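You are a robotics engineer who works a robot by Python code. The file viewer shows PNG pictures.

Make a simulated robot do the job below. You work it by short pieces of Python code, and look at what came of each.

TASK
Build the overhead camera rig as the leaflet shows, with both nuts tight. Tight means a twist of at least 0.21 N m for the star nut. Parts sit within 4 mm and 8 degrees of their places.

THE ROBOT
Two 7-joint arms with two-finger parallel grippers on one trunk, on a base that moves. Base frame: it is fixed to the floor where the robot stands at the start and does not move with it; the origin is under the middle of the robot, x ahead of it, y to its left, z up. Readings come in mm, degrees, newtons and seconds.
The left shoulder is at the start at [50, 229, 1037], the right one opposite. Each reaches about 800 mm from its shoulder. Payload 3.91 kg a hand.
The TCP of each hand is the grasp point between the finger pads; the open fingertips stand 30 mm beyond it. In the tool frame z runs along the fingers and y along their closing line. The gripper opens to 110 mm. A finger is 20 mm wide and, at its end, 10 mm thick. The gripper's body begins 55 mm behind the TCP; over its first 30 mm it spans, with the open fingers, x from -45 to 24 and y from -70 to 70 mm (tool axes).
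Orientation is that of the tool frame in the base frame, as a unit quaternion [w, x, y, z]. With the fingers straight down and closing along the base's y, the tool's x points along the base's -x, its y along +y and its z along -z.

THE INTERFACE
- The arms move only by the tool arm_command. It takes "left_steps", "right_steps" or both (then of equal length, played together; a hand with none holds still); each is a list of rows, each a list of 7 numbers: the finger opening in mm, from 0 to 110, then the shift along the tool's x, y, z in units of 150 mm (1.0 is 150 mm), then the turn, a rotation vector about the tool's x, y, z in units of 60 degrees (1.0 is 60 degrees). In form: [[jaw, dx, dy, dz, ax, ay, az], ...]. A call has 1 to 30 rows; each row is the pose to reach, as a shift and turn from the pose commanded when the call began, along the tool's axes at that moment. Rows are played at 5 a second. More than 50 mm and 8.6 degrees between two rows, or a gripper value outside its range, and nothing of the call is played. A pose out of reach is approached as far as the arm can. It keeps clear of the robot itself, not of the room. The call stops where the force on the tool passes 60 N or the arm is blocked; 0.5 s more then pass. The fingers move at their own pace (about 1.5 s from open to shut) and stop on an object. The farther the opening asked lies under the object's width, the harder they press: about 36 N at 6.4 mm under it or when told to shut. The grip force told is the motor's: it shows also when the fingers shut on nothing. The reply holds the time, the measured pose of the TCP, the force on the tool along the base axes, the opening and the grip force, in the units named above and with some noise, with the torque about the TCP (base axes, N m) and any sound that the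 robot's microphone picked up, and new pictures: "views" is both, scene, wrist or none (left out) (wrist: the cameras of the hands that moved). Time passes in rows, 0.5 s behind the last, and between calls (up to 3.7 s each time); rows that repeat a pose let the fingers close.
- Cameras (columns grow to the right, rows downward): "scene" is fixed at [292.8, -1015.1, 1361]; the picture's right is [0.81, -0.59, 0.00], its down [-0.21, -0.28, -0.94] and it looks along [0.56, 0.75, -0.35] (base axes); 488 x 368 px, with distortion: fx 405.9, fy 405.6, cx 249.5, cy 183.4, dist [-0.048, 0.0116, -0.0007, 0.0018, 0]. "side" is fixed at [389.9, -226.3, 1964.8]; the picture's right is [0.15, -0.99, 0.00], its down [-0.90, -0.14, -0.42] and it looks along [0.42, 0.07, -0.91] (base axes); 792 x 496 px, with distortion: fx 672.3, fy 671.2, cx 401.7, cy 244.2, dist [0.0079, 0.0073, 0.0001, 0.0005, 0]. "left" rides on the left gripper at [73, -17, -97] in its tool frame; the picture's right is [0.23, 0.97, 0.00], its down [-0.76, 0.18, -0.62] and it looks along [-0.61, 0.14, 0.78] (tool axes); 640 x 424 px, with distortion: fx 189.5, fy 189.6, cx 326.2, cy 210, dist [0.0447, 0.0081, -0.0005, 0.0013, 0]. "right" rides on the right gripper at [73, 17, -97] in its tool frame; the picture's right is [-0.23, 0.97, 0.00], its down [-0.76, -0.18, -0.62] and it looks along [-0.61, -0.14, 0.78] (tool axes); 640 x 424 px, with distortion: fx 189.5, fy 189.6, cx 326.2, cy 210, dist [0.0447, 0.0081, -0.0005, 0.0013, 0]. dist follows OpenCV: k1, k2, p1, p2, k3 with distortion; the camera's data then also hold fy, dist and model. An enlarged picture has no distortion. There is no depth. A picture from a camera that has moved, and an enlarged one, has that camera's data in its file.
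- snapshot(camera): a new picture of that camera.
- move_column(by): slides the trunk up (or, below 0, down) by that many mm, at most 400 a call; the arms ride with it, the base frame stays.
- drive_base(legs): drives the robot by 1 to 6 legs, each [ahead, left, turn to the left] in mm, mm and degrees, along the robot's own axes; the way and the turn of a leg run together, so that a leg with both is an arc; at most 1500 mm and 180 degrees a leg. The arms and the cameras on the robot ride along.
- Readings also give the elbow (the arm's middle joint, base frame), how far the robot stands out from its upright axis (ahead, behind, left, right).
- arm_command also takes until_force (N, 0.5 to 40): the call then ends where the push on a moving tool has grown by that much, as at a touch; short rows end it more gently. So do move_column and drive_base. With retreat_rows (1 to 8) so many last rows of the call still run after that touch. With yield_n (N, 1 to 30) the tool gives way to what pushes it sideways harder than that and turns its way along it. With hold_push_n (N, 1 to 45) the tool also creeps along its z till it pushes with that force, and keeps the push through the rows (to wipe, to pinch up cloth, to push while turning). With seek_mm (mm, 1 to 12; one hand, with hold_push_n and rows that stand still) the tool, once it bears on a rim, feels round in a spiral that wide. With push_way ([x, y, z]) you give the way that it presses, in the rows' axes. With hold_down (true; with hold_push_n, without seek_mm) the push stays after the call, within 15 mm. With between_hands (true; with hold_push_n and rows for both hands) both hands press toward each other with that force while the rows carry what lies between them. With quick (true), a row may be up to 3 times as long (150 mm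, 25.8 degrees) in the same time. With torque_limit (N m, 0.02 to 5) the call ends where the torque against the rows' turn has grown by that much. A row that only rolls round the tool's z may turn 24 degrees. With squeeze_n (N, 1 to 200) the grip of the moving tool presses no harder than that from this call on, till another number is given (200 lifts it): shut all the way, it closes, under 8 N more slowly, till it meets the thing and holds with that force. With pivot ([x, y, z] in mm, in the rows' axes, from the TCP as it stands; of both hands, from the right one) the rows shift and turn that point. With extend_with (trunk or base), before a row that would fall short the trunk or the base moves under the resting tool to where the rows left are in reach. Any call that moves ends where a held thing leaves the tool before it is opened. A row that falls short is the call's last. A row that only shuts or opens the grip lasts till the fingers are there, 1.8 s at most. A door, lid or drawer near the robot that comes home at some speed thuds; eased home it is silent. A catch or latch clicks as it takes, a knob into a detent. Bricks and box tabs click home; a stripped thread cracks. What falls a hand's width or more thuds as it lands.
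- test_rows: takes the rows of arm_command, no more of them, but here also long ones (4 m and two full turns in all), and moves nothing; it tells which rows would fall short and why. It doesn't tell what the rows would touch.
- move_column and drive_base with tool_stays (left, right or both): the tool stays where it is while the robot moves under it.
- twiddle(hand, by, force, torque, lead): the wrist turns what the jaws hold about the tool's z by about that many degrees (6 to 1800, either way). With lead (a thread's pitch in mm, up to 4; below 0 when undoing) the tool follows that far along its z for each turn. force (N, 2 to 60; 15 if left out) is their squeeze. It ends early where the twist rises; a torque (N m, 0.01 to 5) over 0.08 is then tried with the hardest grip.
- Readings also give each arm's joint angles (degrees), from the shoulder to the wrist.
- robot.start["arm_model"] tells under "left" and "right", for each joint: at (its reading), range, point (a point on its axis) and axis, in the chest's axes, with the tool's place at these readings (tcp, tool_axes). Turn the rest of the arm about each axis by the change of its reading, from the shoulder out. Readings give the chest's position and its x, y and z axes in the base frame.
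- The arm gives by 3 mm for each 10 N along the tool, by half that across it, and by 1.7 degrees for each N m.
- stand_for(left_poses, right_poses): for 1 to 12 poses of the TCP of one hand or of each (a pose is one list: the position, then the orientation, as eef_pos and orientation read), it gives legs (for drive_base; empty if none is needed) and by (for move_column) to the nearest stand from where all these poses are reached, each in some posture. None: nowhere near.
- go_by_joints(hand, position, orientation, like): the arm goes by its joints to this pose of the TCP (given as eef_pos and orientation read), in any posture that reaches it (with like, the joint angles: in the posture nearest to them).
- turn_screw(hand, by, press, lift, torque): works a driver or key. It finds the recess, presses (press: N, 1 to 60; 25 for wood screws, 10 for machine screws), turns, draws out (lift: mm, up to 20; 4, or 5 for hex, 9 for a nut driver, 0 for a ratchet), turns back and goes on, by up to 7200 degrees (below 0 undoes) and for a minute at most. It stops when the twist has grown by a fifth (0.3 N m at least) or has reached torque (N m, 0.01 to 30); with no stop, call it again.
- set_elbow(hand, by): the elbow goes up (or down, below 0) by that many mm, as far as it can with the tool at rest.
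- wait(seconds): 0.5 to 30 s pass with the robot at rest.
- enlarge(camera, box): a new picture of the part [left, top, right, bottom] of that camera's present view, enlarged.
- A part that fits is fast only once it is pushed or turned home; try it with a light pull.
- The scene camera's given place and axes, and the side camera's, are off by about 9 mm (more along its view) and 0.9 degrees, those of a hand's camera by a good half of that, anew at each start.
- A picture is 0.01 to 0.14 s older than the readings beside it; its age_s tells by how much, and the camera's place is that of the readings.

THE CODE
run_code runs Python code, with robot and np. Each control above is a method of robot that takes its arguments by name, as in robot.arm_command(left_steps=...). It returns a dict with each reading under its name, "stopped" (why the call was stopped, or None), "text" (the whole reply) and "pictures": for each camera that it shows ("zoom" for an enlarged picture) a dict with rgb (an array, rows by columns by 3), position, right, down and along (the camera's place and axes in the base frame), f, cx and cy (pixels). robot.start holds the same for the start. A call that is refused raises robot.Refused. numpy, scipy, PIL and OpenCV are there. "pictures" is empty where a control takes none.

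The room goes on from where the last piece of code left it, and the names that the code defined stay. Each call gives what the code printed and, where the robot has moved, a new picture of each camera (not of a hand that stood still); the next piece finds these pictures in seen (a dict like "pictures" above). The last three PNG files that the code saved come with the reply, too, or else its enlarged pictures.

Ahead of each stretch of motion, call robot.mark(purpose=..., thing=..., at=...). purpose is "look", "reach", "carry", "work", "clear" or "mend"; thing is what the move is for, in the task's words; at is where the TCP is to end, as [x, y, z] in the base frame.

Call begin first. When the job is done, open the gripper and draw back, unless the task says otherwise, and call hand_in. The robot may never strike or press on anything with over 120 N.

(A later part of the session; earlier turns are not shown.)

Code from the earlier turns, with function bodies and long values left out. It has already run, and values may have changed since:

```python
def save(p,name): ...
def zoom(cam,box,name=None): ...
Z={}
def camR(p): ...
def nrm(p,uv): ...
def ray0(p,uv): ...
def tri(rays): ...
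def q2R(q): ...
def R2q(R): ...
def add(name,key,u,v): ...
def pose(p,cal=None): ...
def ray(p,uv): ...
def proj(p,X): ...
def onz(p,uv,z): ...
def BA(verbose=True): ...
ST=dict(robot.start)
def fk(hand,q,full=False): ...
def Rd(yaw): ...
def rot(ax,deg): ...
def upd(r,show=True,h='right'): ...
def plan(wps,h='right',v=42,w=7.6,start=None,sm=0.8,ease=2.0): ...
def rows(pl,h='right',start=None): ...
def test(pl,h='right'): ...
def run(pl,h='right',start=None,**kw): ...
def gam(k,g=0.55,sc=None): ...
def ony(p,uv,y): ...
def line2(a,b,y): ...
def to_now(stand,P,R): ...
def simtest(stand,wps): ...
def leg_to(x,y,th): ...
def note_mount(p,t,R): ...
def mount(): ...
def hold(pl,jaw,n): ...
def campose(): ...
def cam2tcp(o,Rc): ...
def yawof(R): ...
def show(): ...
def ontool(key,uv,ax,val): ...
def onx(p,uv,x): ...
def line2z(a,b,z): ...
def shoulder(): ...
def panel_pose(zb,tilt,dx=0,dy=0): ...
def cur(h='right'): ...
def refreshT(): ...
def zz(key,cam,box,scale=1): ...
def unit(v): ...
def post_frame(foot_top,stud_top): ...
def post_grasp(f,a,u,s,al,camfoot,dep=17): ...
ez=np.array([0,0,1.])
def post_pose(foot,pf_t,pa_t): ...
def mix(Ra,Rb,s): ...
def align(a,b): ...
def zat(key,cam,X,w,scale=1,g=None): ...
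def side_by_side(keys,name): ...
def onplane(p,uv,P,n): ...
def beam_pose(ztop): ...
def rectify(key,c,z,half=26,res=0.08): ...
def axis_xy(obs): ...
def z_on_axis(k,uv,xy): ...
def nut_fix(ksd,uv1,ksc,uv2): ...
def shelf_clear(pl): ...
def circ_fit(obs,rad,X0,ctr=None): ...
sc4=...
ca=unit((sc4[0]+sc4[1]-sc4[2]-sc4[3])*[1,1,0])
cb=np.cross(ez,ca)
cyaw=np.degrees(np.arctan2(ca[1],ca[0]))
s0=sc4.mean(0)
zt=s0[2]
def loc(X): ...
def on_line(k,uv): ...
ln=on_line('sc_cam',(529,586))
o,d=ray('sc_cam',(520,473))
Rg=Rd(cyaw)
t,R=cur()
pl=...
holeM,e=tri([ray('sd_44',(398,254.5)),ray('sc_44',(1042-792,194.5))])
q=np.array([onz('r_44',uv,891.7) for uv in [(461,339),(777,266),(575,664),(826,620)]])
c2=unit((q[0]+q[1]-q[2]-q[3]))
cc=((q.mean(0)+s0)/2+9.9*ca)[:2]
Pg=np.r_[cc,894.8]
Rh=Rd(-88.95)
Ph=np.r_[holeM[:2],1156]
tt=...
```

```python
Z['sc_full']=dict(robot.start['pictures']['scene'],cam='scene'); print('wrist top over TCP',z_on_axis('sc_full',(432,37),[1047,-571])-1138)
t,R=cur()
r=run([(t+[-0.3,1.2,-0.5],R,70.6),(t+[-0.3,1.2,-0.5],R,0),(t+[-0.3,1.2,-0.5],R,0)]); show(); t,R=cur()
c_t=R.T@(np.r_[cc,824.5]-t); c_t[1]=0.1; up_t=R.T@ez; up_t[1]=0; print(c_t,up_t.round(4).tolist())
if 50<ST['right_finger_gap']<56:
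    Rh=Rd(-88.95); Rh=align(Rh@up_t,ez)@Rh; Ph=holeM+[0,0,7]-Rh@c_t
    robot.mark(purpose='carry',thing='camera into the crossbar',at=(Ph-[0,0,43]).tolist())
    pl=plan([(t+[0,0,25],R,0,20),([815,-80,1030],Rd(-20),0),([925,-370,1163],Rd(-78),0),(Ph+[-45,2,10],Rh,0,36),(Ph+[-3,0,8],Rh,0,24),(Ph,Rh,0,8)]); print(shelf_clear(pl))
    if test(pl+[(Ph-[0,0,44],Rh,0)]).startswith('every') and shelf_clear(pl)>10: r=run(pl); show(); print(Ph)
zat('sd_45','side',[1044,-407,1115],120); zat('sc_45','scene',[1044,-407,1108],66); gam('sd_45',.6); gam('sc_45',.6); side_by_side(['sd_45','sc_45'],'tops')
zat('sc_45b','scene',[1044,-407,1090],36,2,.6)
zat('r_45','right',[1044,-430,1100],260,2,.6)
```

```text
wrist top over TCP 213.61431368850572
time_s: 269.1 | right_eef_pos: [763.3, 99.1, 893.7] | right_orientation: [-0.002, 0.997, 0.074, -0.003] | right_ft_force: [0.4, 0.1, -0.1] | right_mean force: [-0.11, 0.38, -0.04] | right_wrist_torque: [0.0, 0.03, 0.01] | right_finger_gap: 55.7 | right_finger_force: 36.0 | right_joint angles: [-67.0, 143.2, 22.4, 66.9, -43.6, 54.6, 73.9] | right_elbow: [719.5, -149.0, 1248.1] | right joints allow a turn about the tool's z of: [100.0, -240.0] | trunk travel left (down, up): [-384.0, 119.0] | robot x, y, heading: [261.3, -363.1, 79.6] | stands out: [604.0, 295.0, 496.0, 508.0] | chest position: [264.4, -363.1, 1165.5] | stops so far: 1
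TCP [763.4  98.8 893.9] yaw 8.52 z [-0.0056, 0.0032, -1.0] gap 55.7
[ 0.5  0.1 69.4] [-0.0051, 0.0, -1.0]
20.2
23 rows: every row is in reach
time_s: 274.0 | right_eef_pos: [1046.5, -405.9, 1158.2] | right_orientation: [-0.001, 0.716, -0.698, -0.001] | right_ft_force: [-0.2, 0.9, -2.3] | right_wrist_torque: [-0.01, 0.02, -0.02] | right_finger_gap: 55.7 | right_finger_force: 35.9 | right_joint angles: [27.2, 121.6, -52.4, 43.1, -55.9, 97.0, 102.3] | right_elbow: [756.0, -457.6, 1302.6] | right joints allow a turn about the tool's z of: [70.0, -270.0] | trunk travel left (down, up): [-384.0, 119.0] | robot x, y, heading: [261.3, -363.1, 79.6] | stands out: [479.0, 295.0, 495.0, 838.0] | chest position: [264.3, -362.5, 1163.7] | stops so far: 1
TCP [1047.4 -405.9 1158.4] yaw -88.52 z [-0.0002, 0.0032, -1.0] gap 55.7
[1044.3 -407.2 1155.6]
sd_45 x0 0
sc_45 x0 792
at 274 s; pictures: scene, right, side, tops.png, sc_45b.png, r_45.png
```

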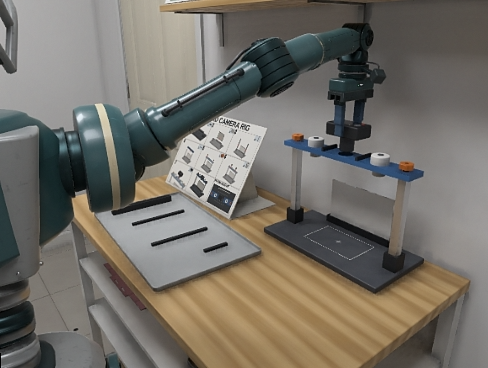

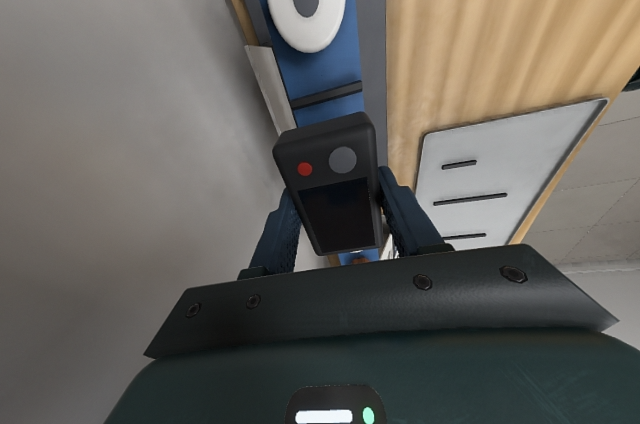

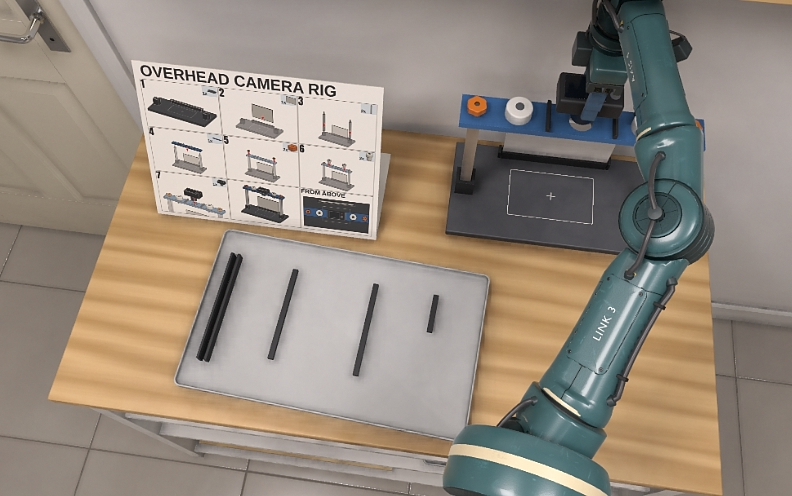

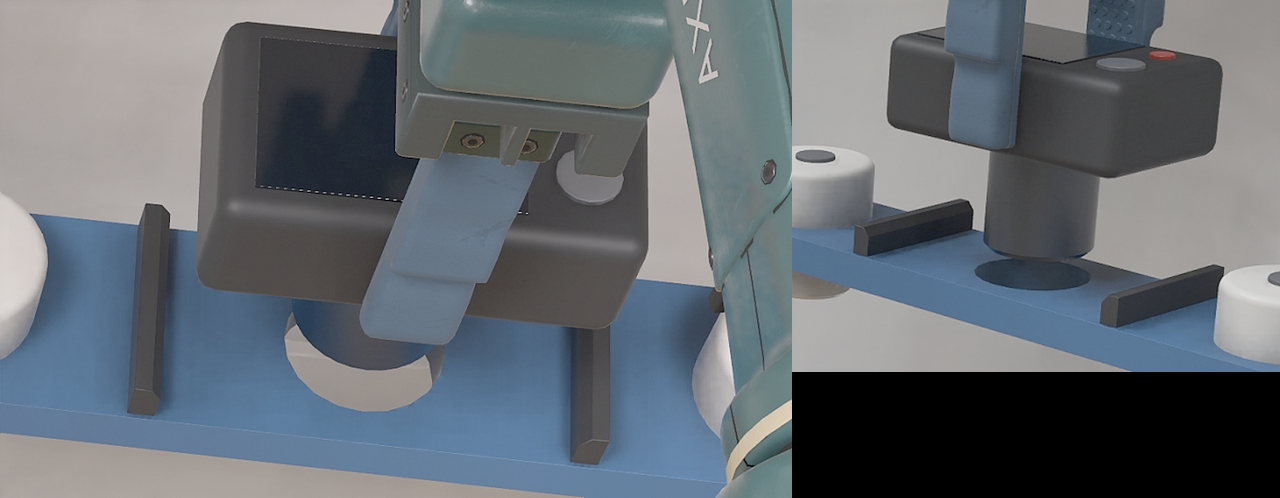

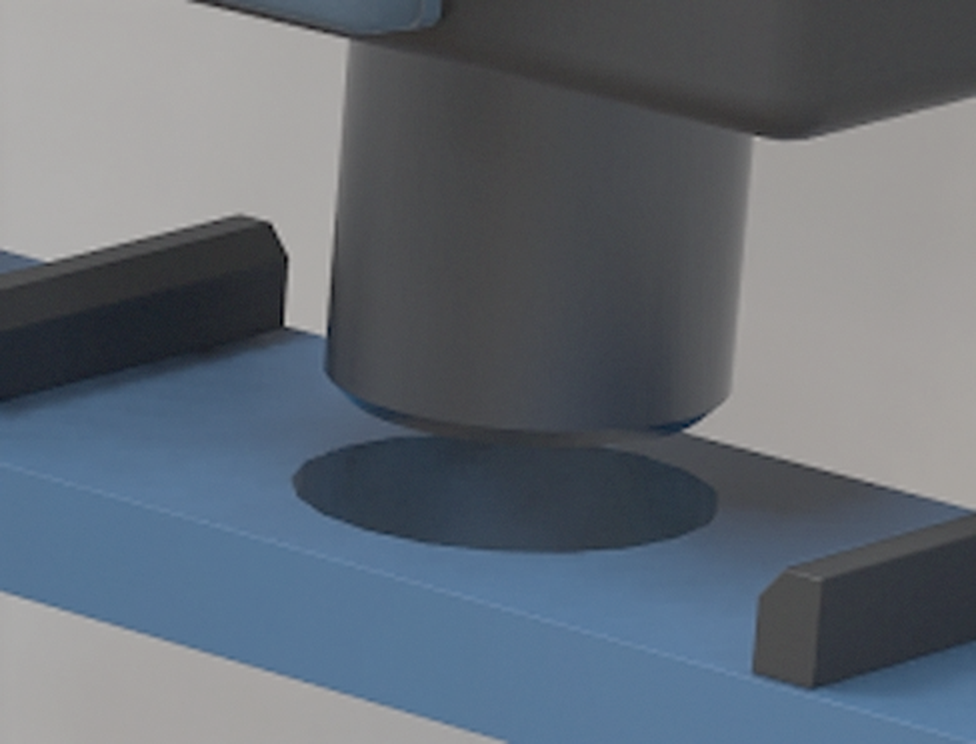

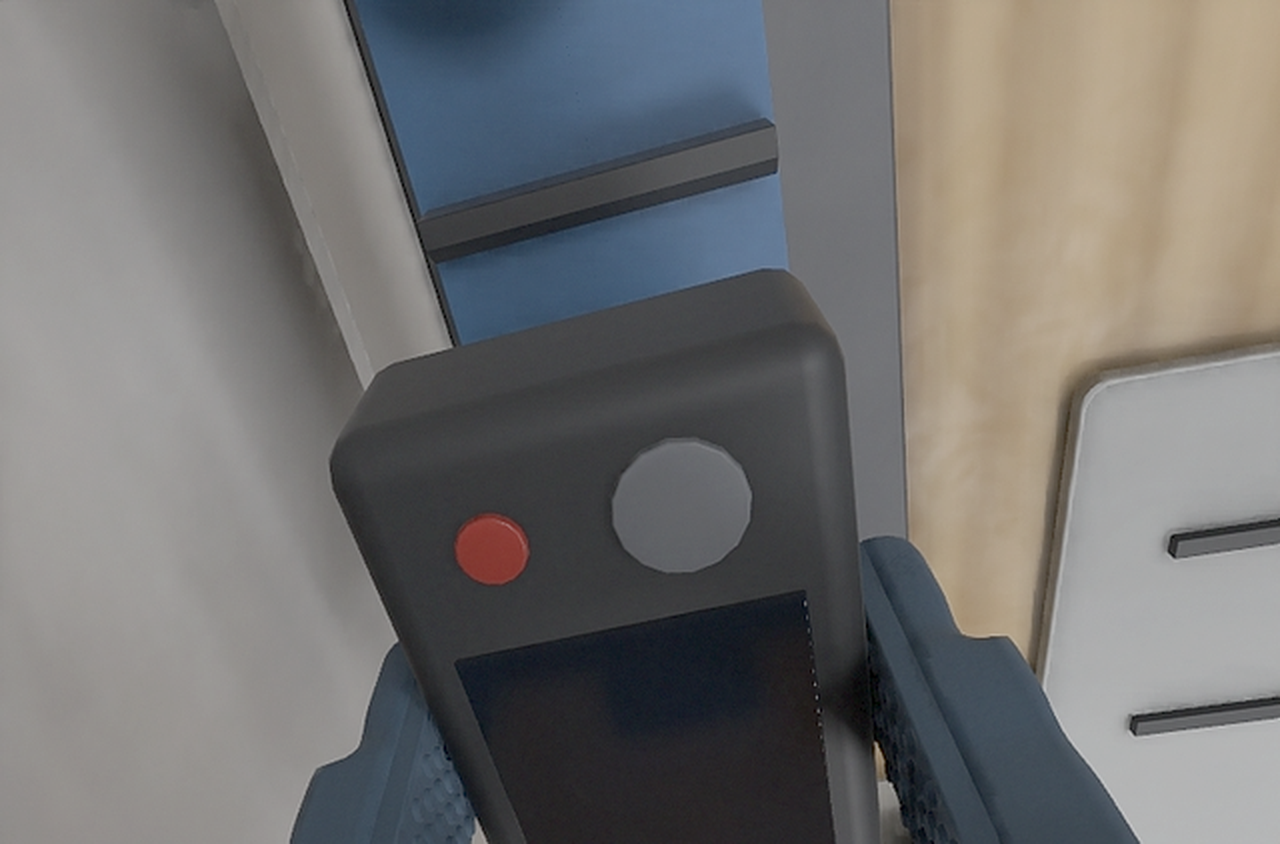

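```python
sb,e=circ_fit([('sd_45',[(293,315),(310,345),(340,364),(375,370),(410,362)])],18,holeM+[0,0,10],('sc_45b',(527.5,384.5))); print(sb,e)
hh,e=circ_fit([('sd_45',[(285,340),(310,389),(375,411),(420,398)])],18.8,holeM,('sc_45b',(505.5,493))); print(hh,e)
t,R=cur(); print('pred',t+R@c_t)
d=np.r_[(hh-sb)[:2],0]*0.85; print(d); z0=t[2]; drop=sb[2]+34-hh[2]; R2=rot([0,0,1],-0.4)@R
if np.linalg.norm(d)<5:
    r=run([(t+d*.6+[0,0,-2.5],R2,0),(t+d+[0,0,-5],R2,0),(t+d+[0,0,-6],R2,0)]); show()
zat('sd_46','side',[1044,-407,1090],70,1,.6); zat('sc_46','scene',[1044,-407,1090],36,1,.6); side_by_side(['sd_46','sc_46'],'tops')
```

```text
[1048.5 -405.3 1088.2] [-0.2  0.1  0.1 -0.  -0.1  0.  -0.  -0. ]
[1044.2 -407.2 1079.2] [ 0.   0.2 -0.1  0.1  0.  -0.1 -0.1]
pred [1047.3 -406.1 1088.9]
[-3.7 -1.6  0. ]
time_s: 274.7 | right_eef_pos: [1043.9, -405.5, 1153.0] | right_orientation: [-0.001, 0.713, -0.701, -0.002] | right_ft_force: [0.1, -0.3, -3.0] | right_wrist_torque: [0.01, -0.02, 0.0] | right_finger_gap: 55.7 | right_finger_force: 35.7 | right_joint angles: [29.6, 122.7, -54.7, 46.5, -55.9, 95.6, 104.0] | right_elbow: [753.0, -468.4, 1303.8] | right joints allow a turn about the tool's z of: [70.0, -280.0] | trunk travel left (down, up): [-384.0, 119.0] | robot x, y, heading: [261.3, -363.1, 79.6] | stands out: [479.0, 295.0, 495.0, 834.0] | chest position: [264.3, -362.4, 1163.7] | stops so far: 1
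TCP [1043.7 -406.4 1153.1] yaw -89.09 z [-0.0011, 0.0044, -1.0] gap 55.7
sd_46 x0 0
sc_46 x0 792
at 275 s; pictures: scene, right, side, tops.png
```

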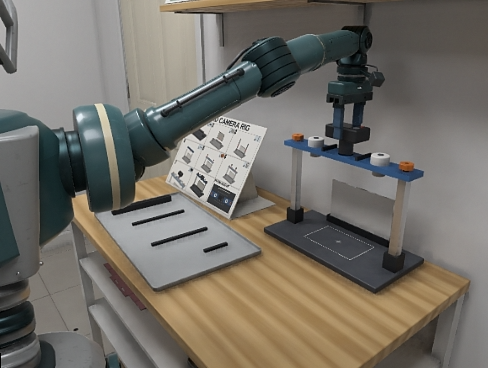

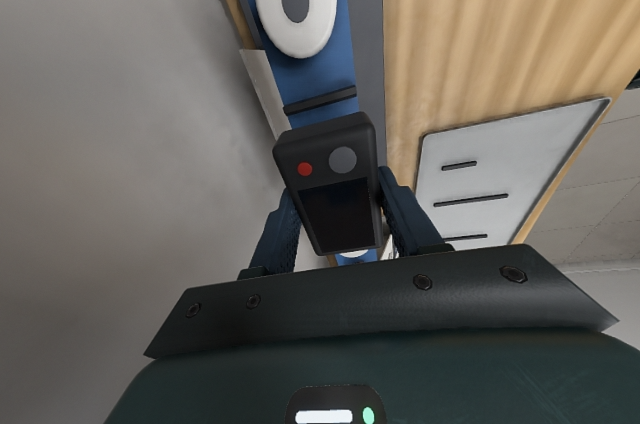

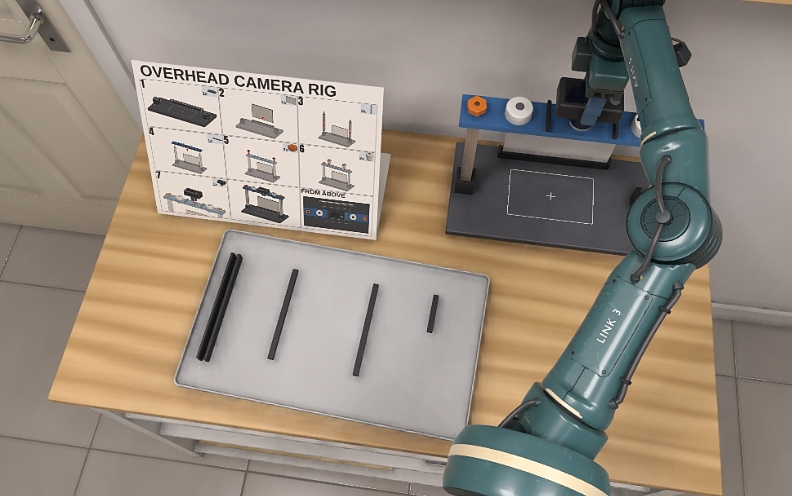

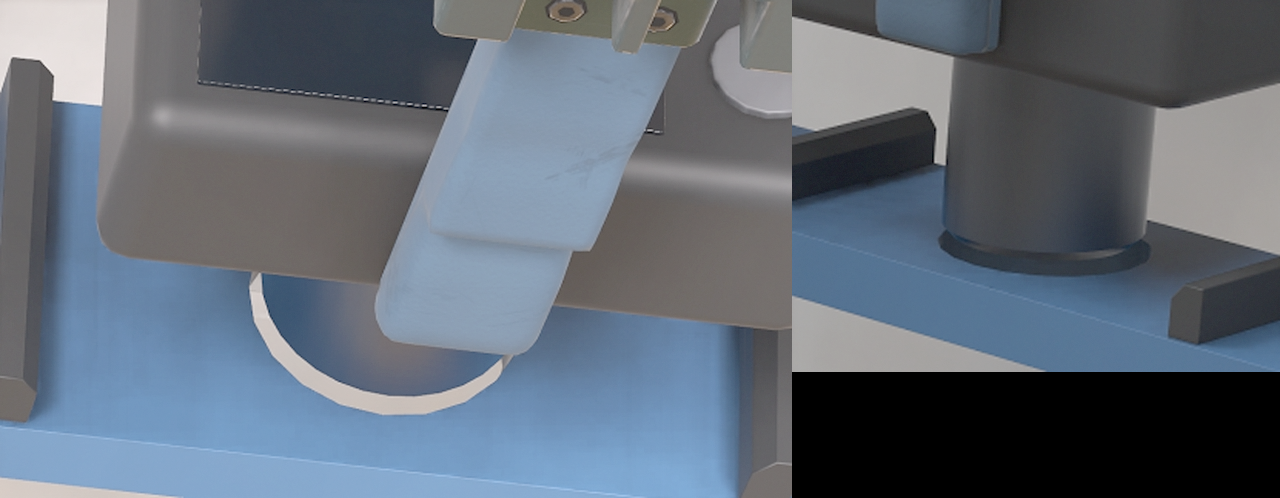

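```python
sb,e=circ_fit([('sd_46',[(262,280),(290,352),(345,387),(405,396),(470,380)])],18,holeM+[0,0,4],('sc_46',(1044-792,227.5))); print(sb,e)
t,R=cur(); d=np.r_[(hh-sb)[:2],0]*0.6; print(d); z0=t[2]; drop=sb[2]+34-hh[2]
if np.linalg.norm(d)<1.5:
    zs=[1,2.5,4.5,7,10,14,18,22,26,29,32]+list(np.linspace(34.5,drop+4,4))
    r=run([(t+d+[0,0,-z],R,0) for z in zs],until_force=7); show(); print('sank',z0-cur()[0][2],'of',drop)
zat('sd_47','side',[1044,-407,1095],120,1,.6); zat('sc_47','scene',[1044,-407,1085],60,1,.6); side_by_side(['sd_47','sc_47'],'tops')
```

```text
[1043.8 -406.9 1082.6] [-0.3  0.5  0.3 -0.1 -0.2  0.1 -0.2 -0.3]
[ 0.2 -0.2  0. ]
time_s: 278.0 | right_eef_pos: [1043.5, -407.5, 1114.4] | right_orientation: [-0.003, 0.713, -0.701, -0.001] | right_ft_force: [1.0, 0.2, 1.7] | right_wrist_torque: [-0.11, -0.08, 0.06] | right_finger_gap: 55.7 | right_finger_force: 35.7 | right_joint angles: [34.5, 122.3, -61.3, 52.3, -56.0, 89.7, 106.0] | right_elbow: [751.7, -480.6, 1294.6] | right joints allow a turn about the tool's z of: [70.0, -280.0] | trunk travel left (down, up): [-384.0, 119.0] | robot x, y, heading: [261.3, -363.1, 79.7] | stands out: [479.0, 295.0, 496.0, 834.0] | chest position: [263.5, -362.3, 1162.7] | stops so far: 1
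TCP [1043.7 -406.9 1114.3] yaw -89.06 z [0.0041, 0.0055, -1.0] gap 55.7
sank 38.72334981531276 of 37.43691258380409
sd_47 x0 0
sc_47 x0 792
at 278 s; pictures: scene, right, side, tops.png
```

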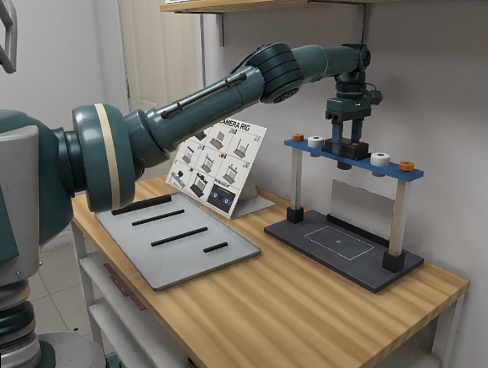

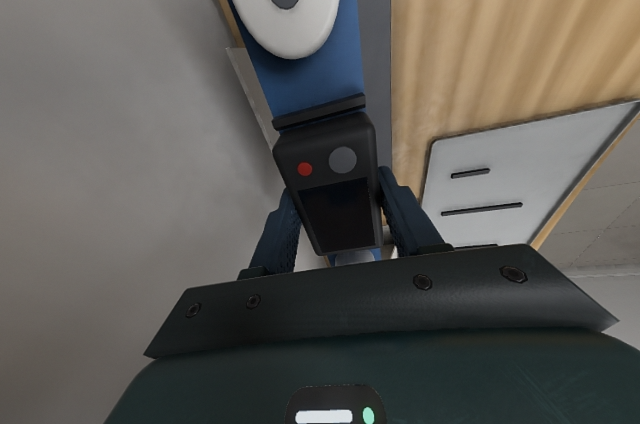

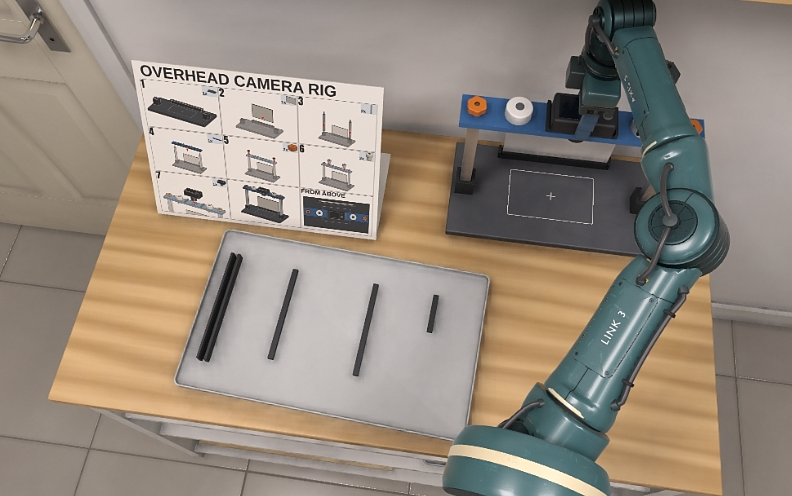

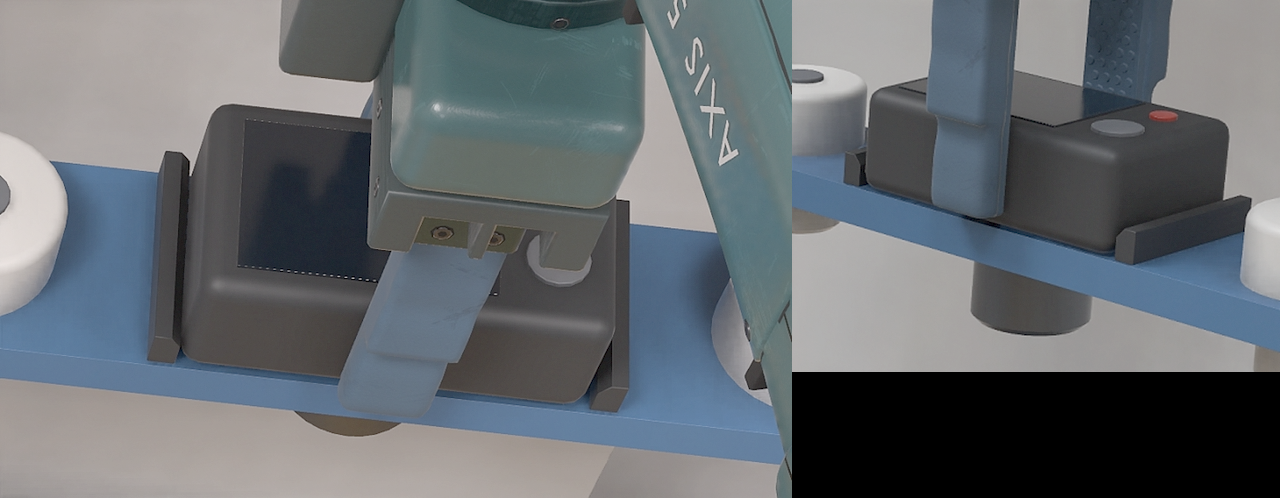

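```python
t,R=cur()
robot.mark(purpose='clear',thing='camera',at=[830,-290,1080])
r=run([(t,R,0),(t,R,71)],start=(t-[0,0,2.5],R))
t,R=cur()
pl=plan([(t+[0,0,32],R,71,22),(t+[-14,0,43],R,71),([950,-385,1145],R,71),([830,-290,1080],Rd(-60),71)]); print(shelf_clear(pl),[ (round(p[0]),round(p[2])) for p,_,_ in pl[:6]])
if test(pl).startswith('every'): r=run(pl); show()
zz('sd_end','side',[435,75,725,265],2,); gam('sd_end',.7)
zz('sc_end','scene',[245,115,445,300],3); gam('sc_end',.7)
```

```text
time_s: 279.3 | right_eef_pos: [1043.3, -407.0, 1112.7] | right_orientation: [-0.003, 0.713, -0.701, -0.001] | right_ft_force: [-0.2, -0.2, -0.3] | right_wrist_torque: [0.02, -0.01, -0.01] | right_finger_gap: 70.9 | right_finger_force: 0.1 | right_joint angles: [34.6, 122.3, -61.5, 52.7, -56.0, 89.5, 106.2] | right_elbow: [751.7, -480.6, 1294.6] | right joints allow a turn about the tool's z of: [70.0, -280.0] | trunk travel left (down, up): [-384.0, 119.0] | robot x, y, heading: [261.3, -363.1, 79.6] | stands out: [479.0, 295.0, 495.0, 834.0] | chest position: [263.9, -362.5, 1162.6] | stops so far: 1
35.6 [(1043, 1118), (1039, 1133), (1021, 1147), (987, 1148), (952, 1141), (919, 1128)]
10 rows: every row is in reach
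time_s: 281.6 | right_eef_pos: [882.7, -321.8, 1124.0] | right_orientation: [-0.045, 0.81, -0.583, 0.037] | right_ft_force: [11.9, 9.6, 0.1] | right_wrist_torque: [0.3, -0.41, 0.41] | right_finger_gap: 72.5 | right_finger_force: 6.7 | right_joint angles: [54.4, 139.5, -56.0, 107.5, -66.7, 85.0, 127.2] | right_elbow: [678.0, -566.8, 1305.3] | right joints allow a turn about the tool's z of: [50.0, -300.0] | trunk travel left (down, up): [-385.0, 118.0] | robot x, y, heading: [261.1, -363.1, 79.7] | stands out: [480.0, 295.0, 495.0, 656.0] | chest position: [264.5, -361.4, 1164.3] | stops so far: 2, the hardest at 76 N | stopped in row 10 (right hand): the force on the tool passed its limit at 76 N (the readings are from after the stop); the commanded pose is now the measured one
STOPPED: stopped in row 10 (right hand): the force on the tool passed its limit at 76 N (the readings are from after the stop); the commanded pose is now the measured one
TCP [ 883.  -322.4 1125. ] yaw -71.47 z [0.1096, 0.0281, -0.9936] gap 72.5
at 282 s; hardest force stop 76 N; pictures: scene, right, side, sd_end.png, sc_end.png
```

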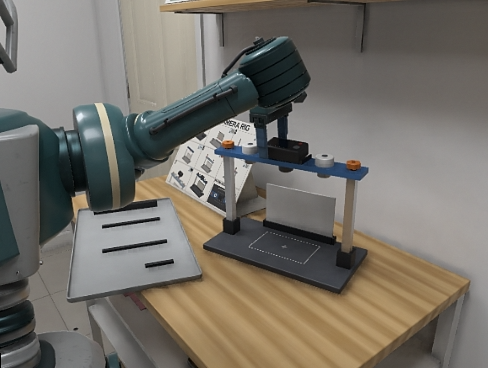

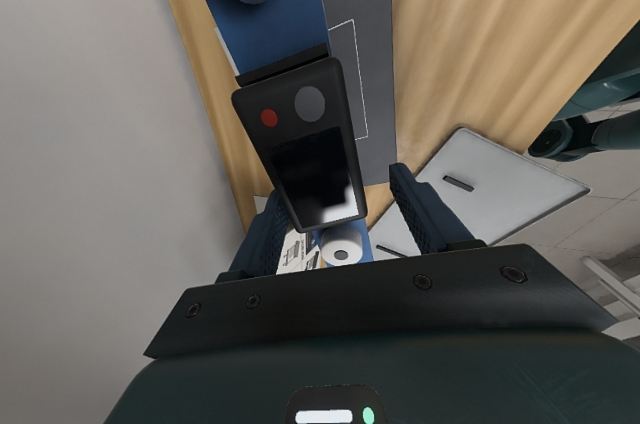

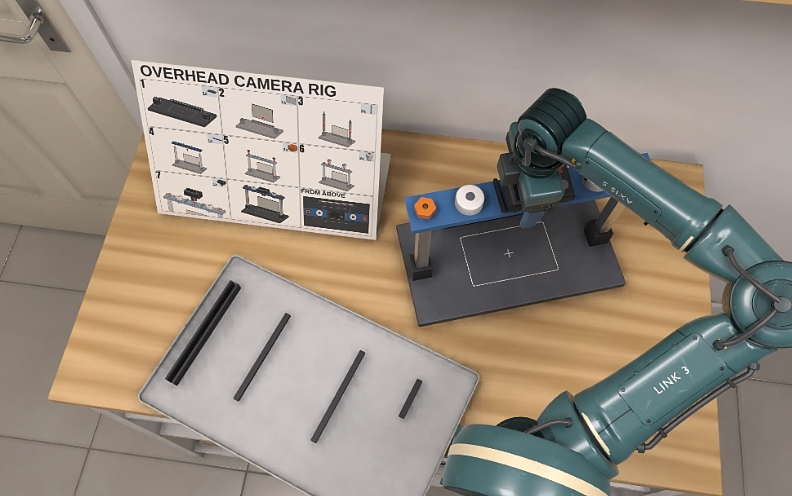

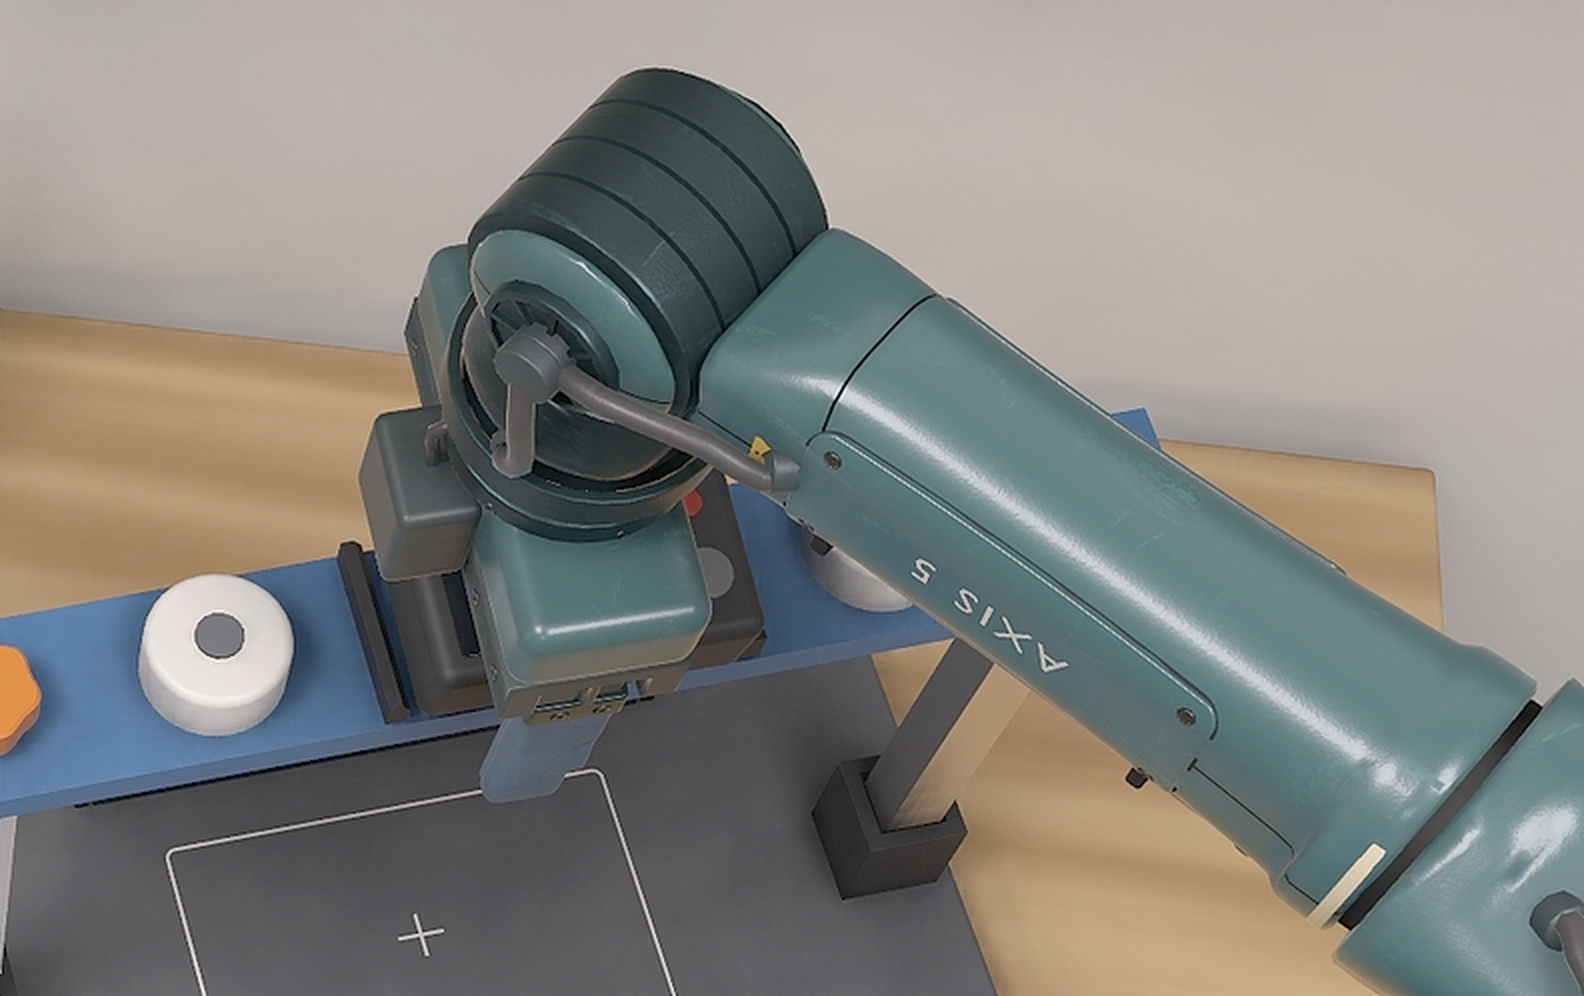

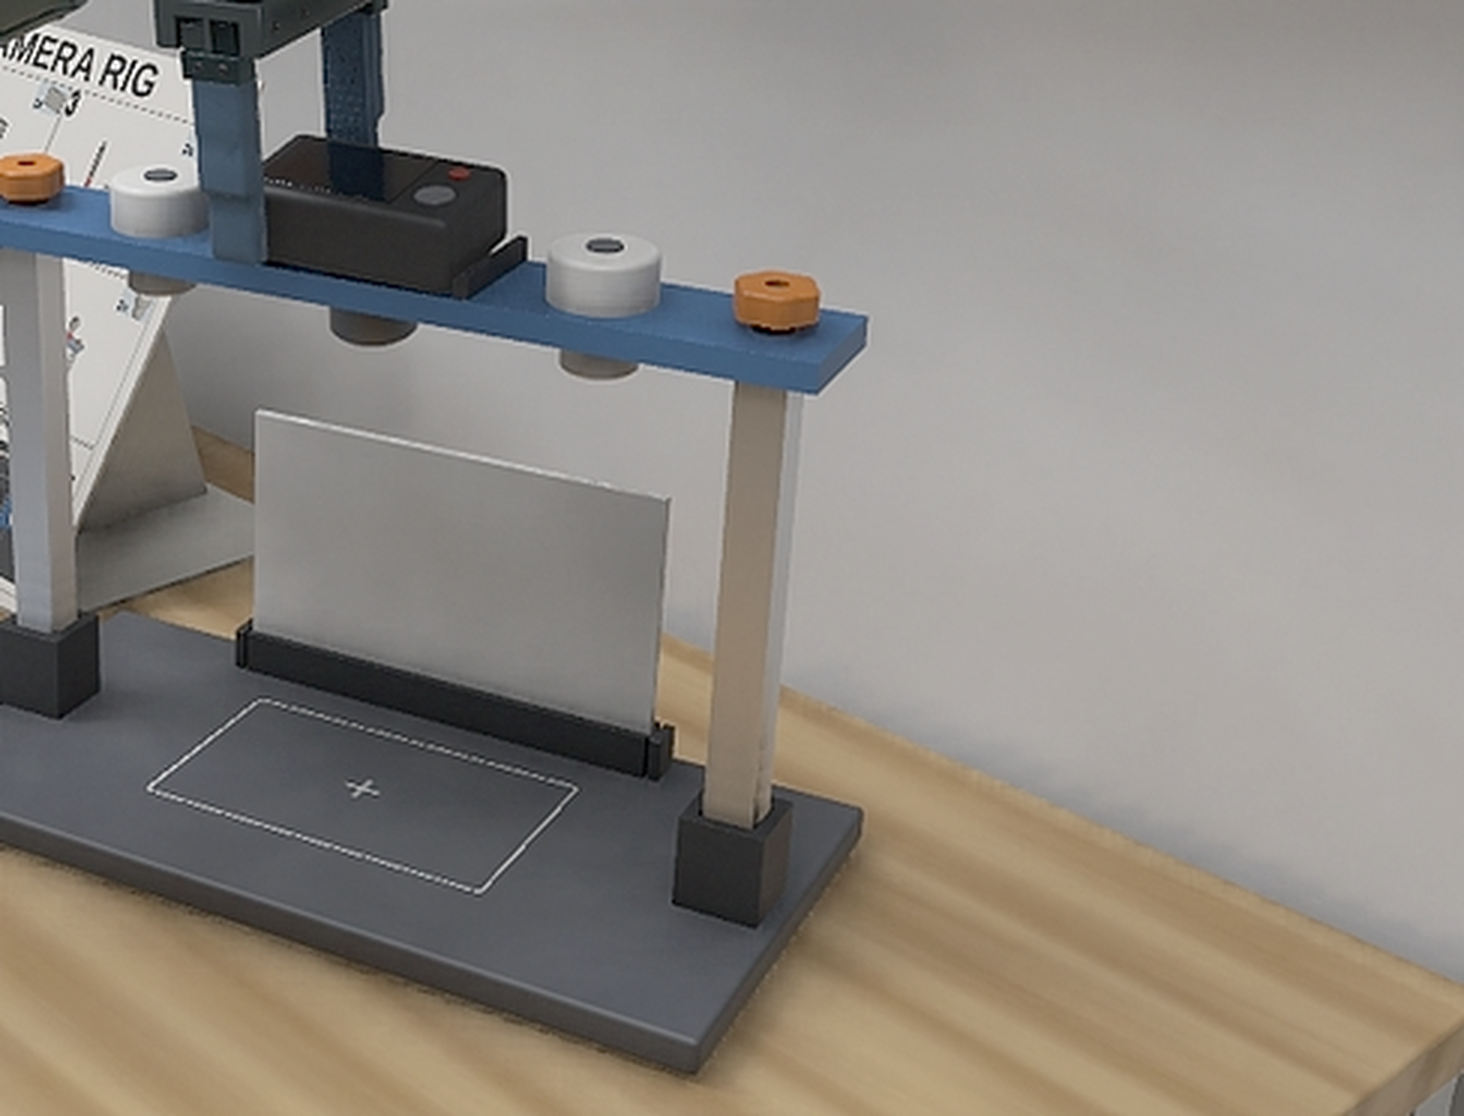

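```python
zz('sd_m1','side',[385,140,665,335],2); gam('sd_m1',.7)
zz('sc_m1','scene',[190,125,390,300],3); gam('sc_m1',.7)
zz('sd_m2','side',[120,240,520,496],2)
```

```text
at 282 s; pictures: sd_m1.png, sc_m1.png, sd_m2.png
```

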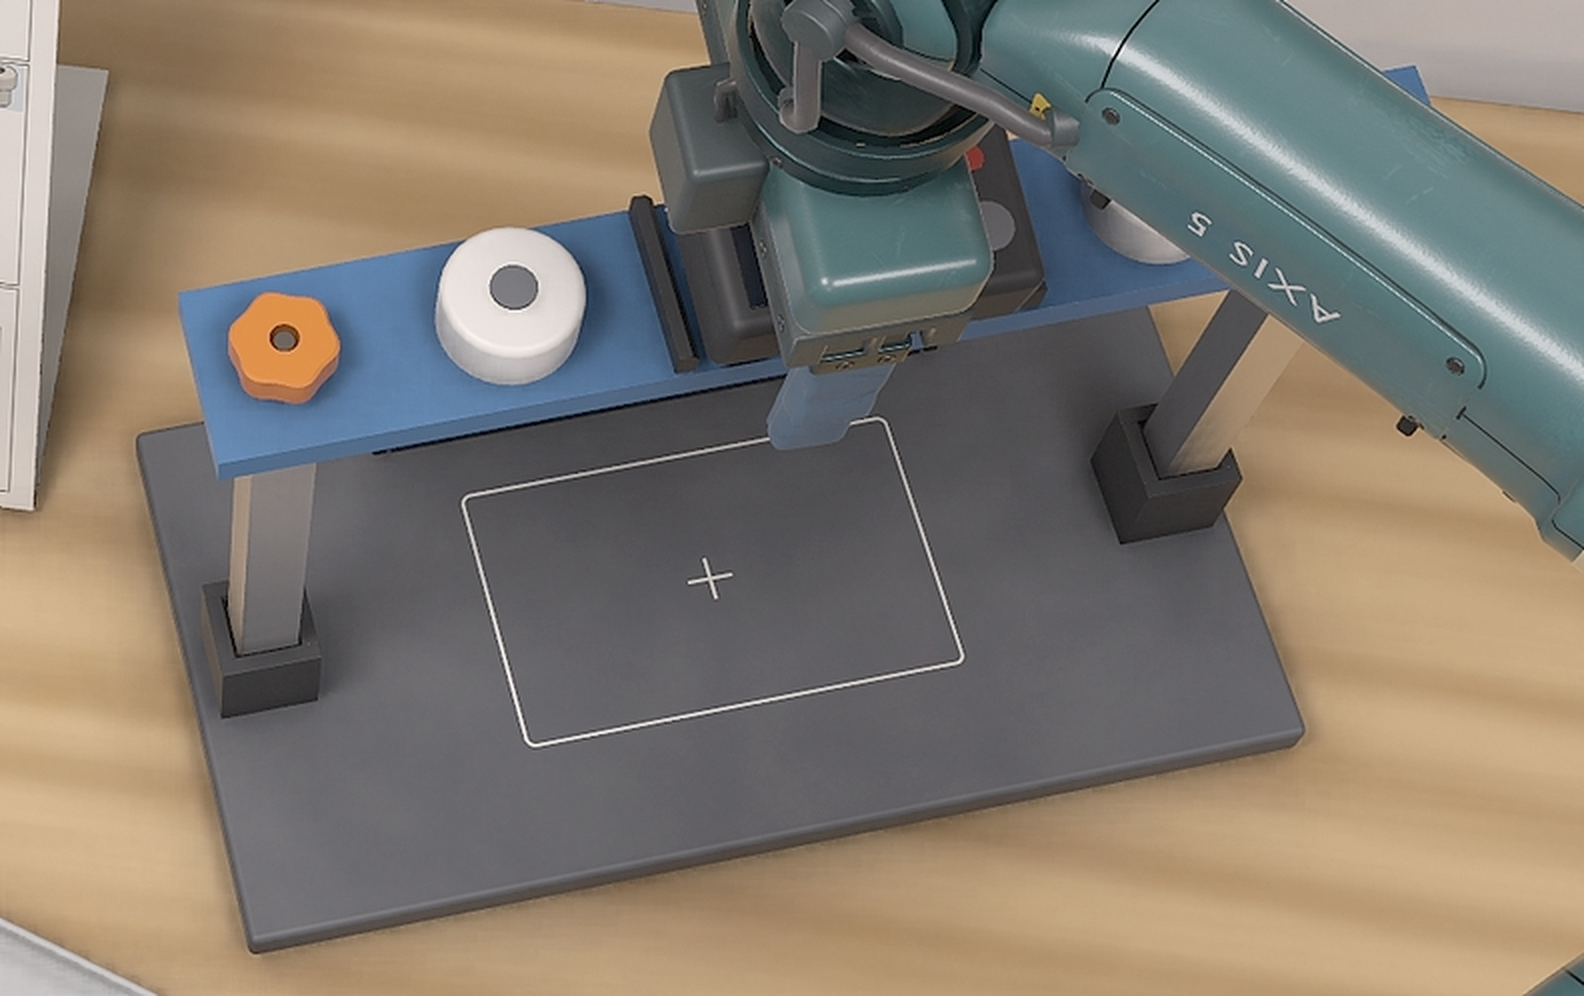

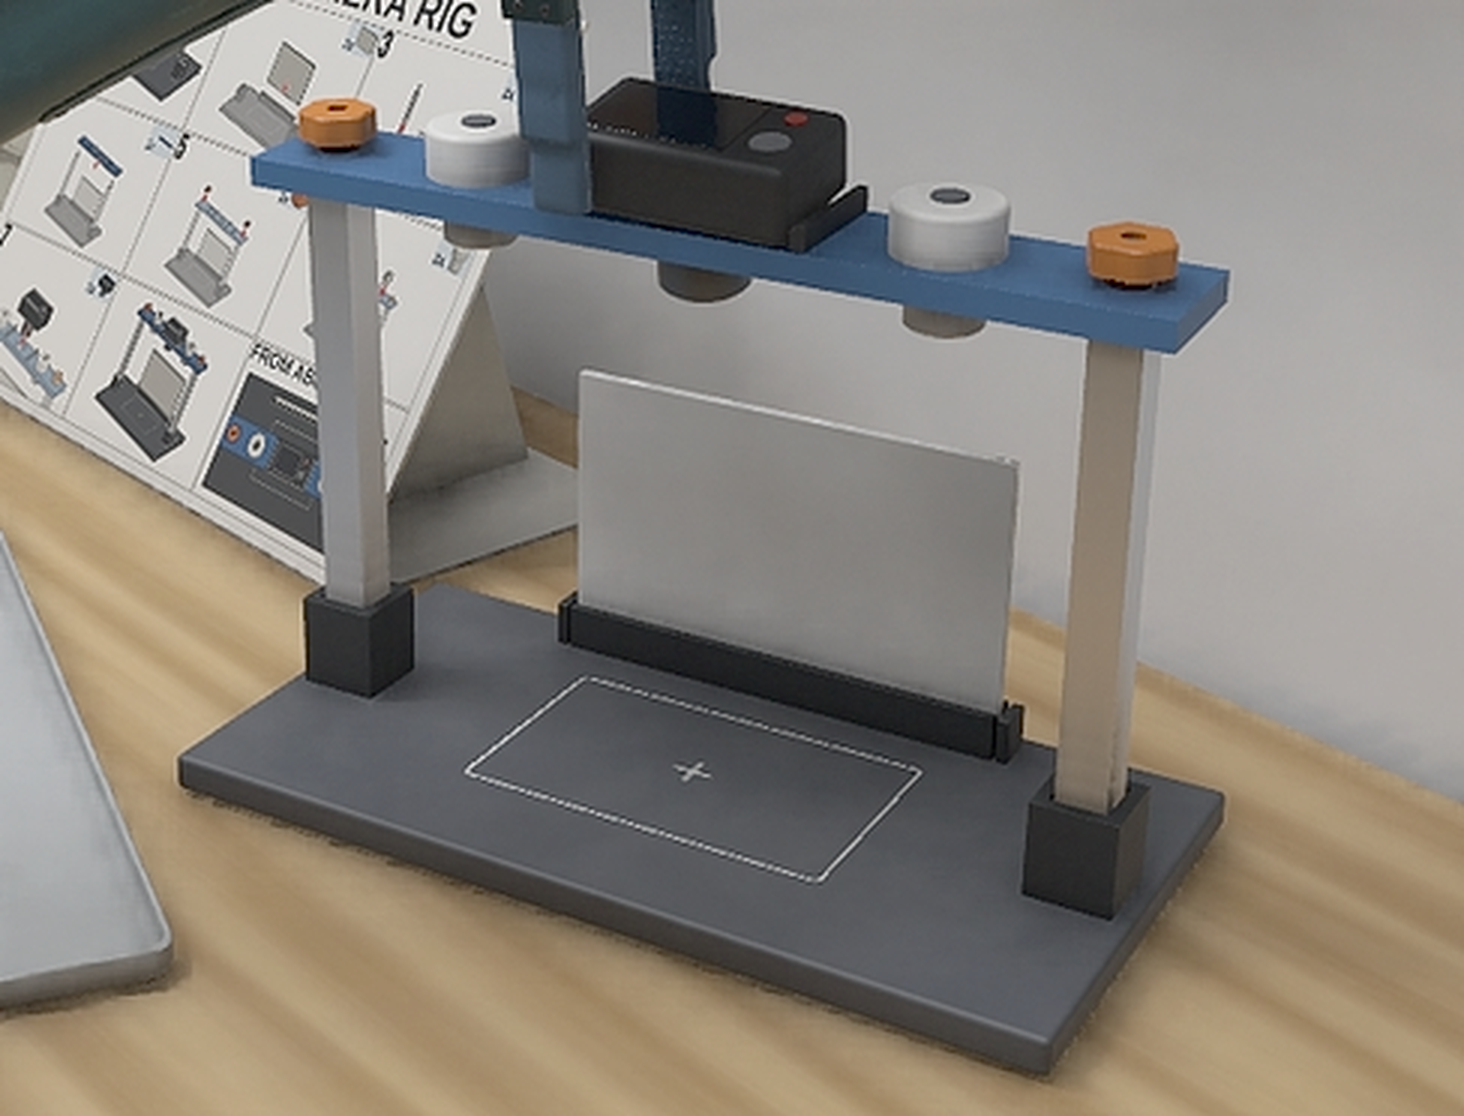

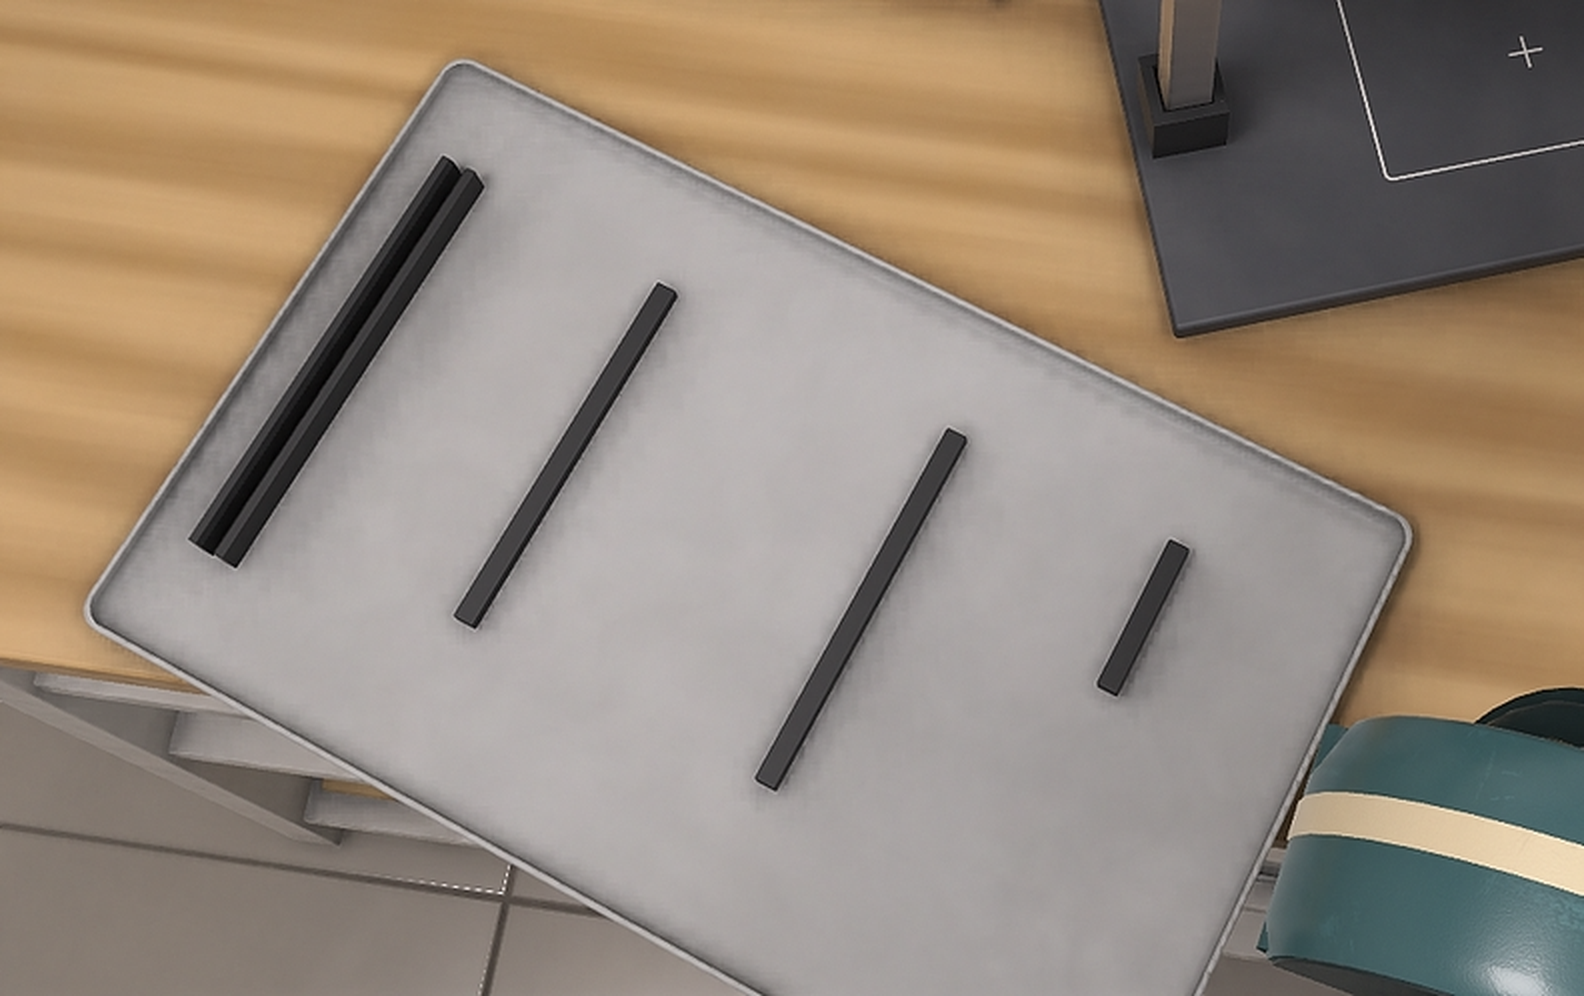

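```python
zz('sc_m2','scene',[40,175,230,320],3)
zz('r_m2','right',[340,70,640,300],2)
zz('l_m2','left',[0,0,320,212],2)
```

```text
at 282 s; pictures: sc_m2.png, r_m2.png, l_m2.png
```

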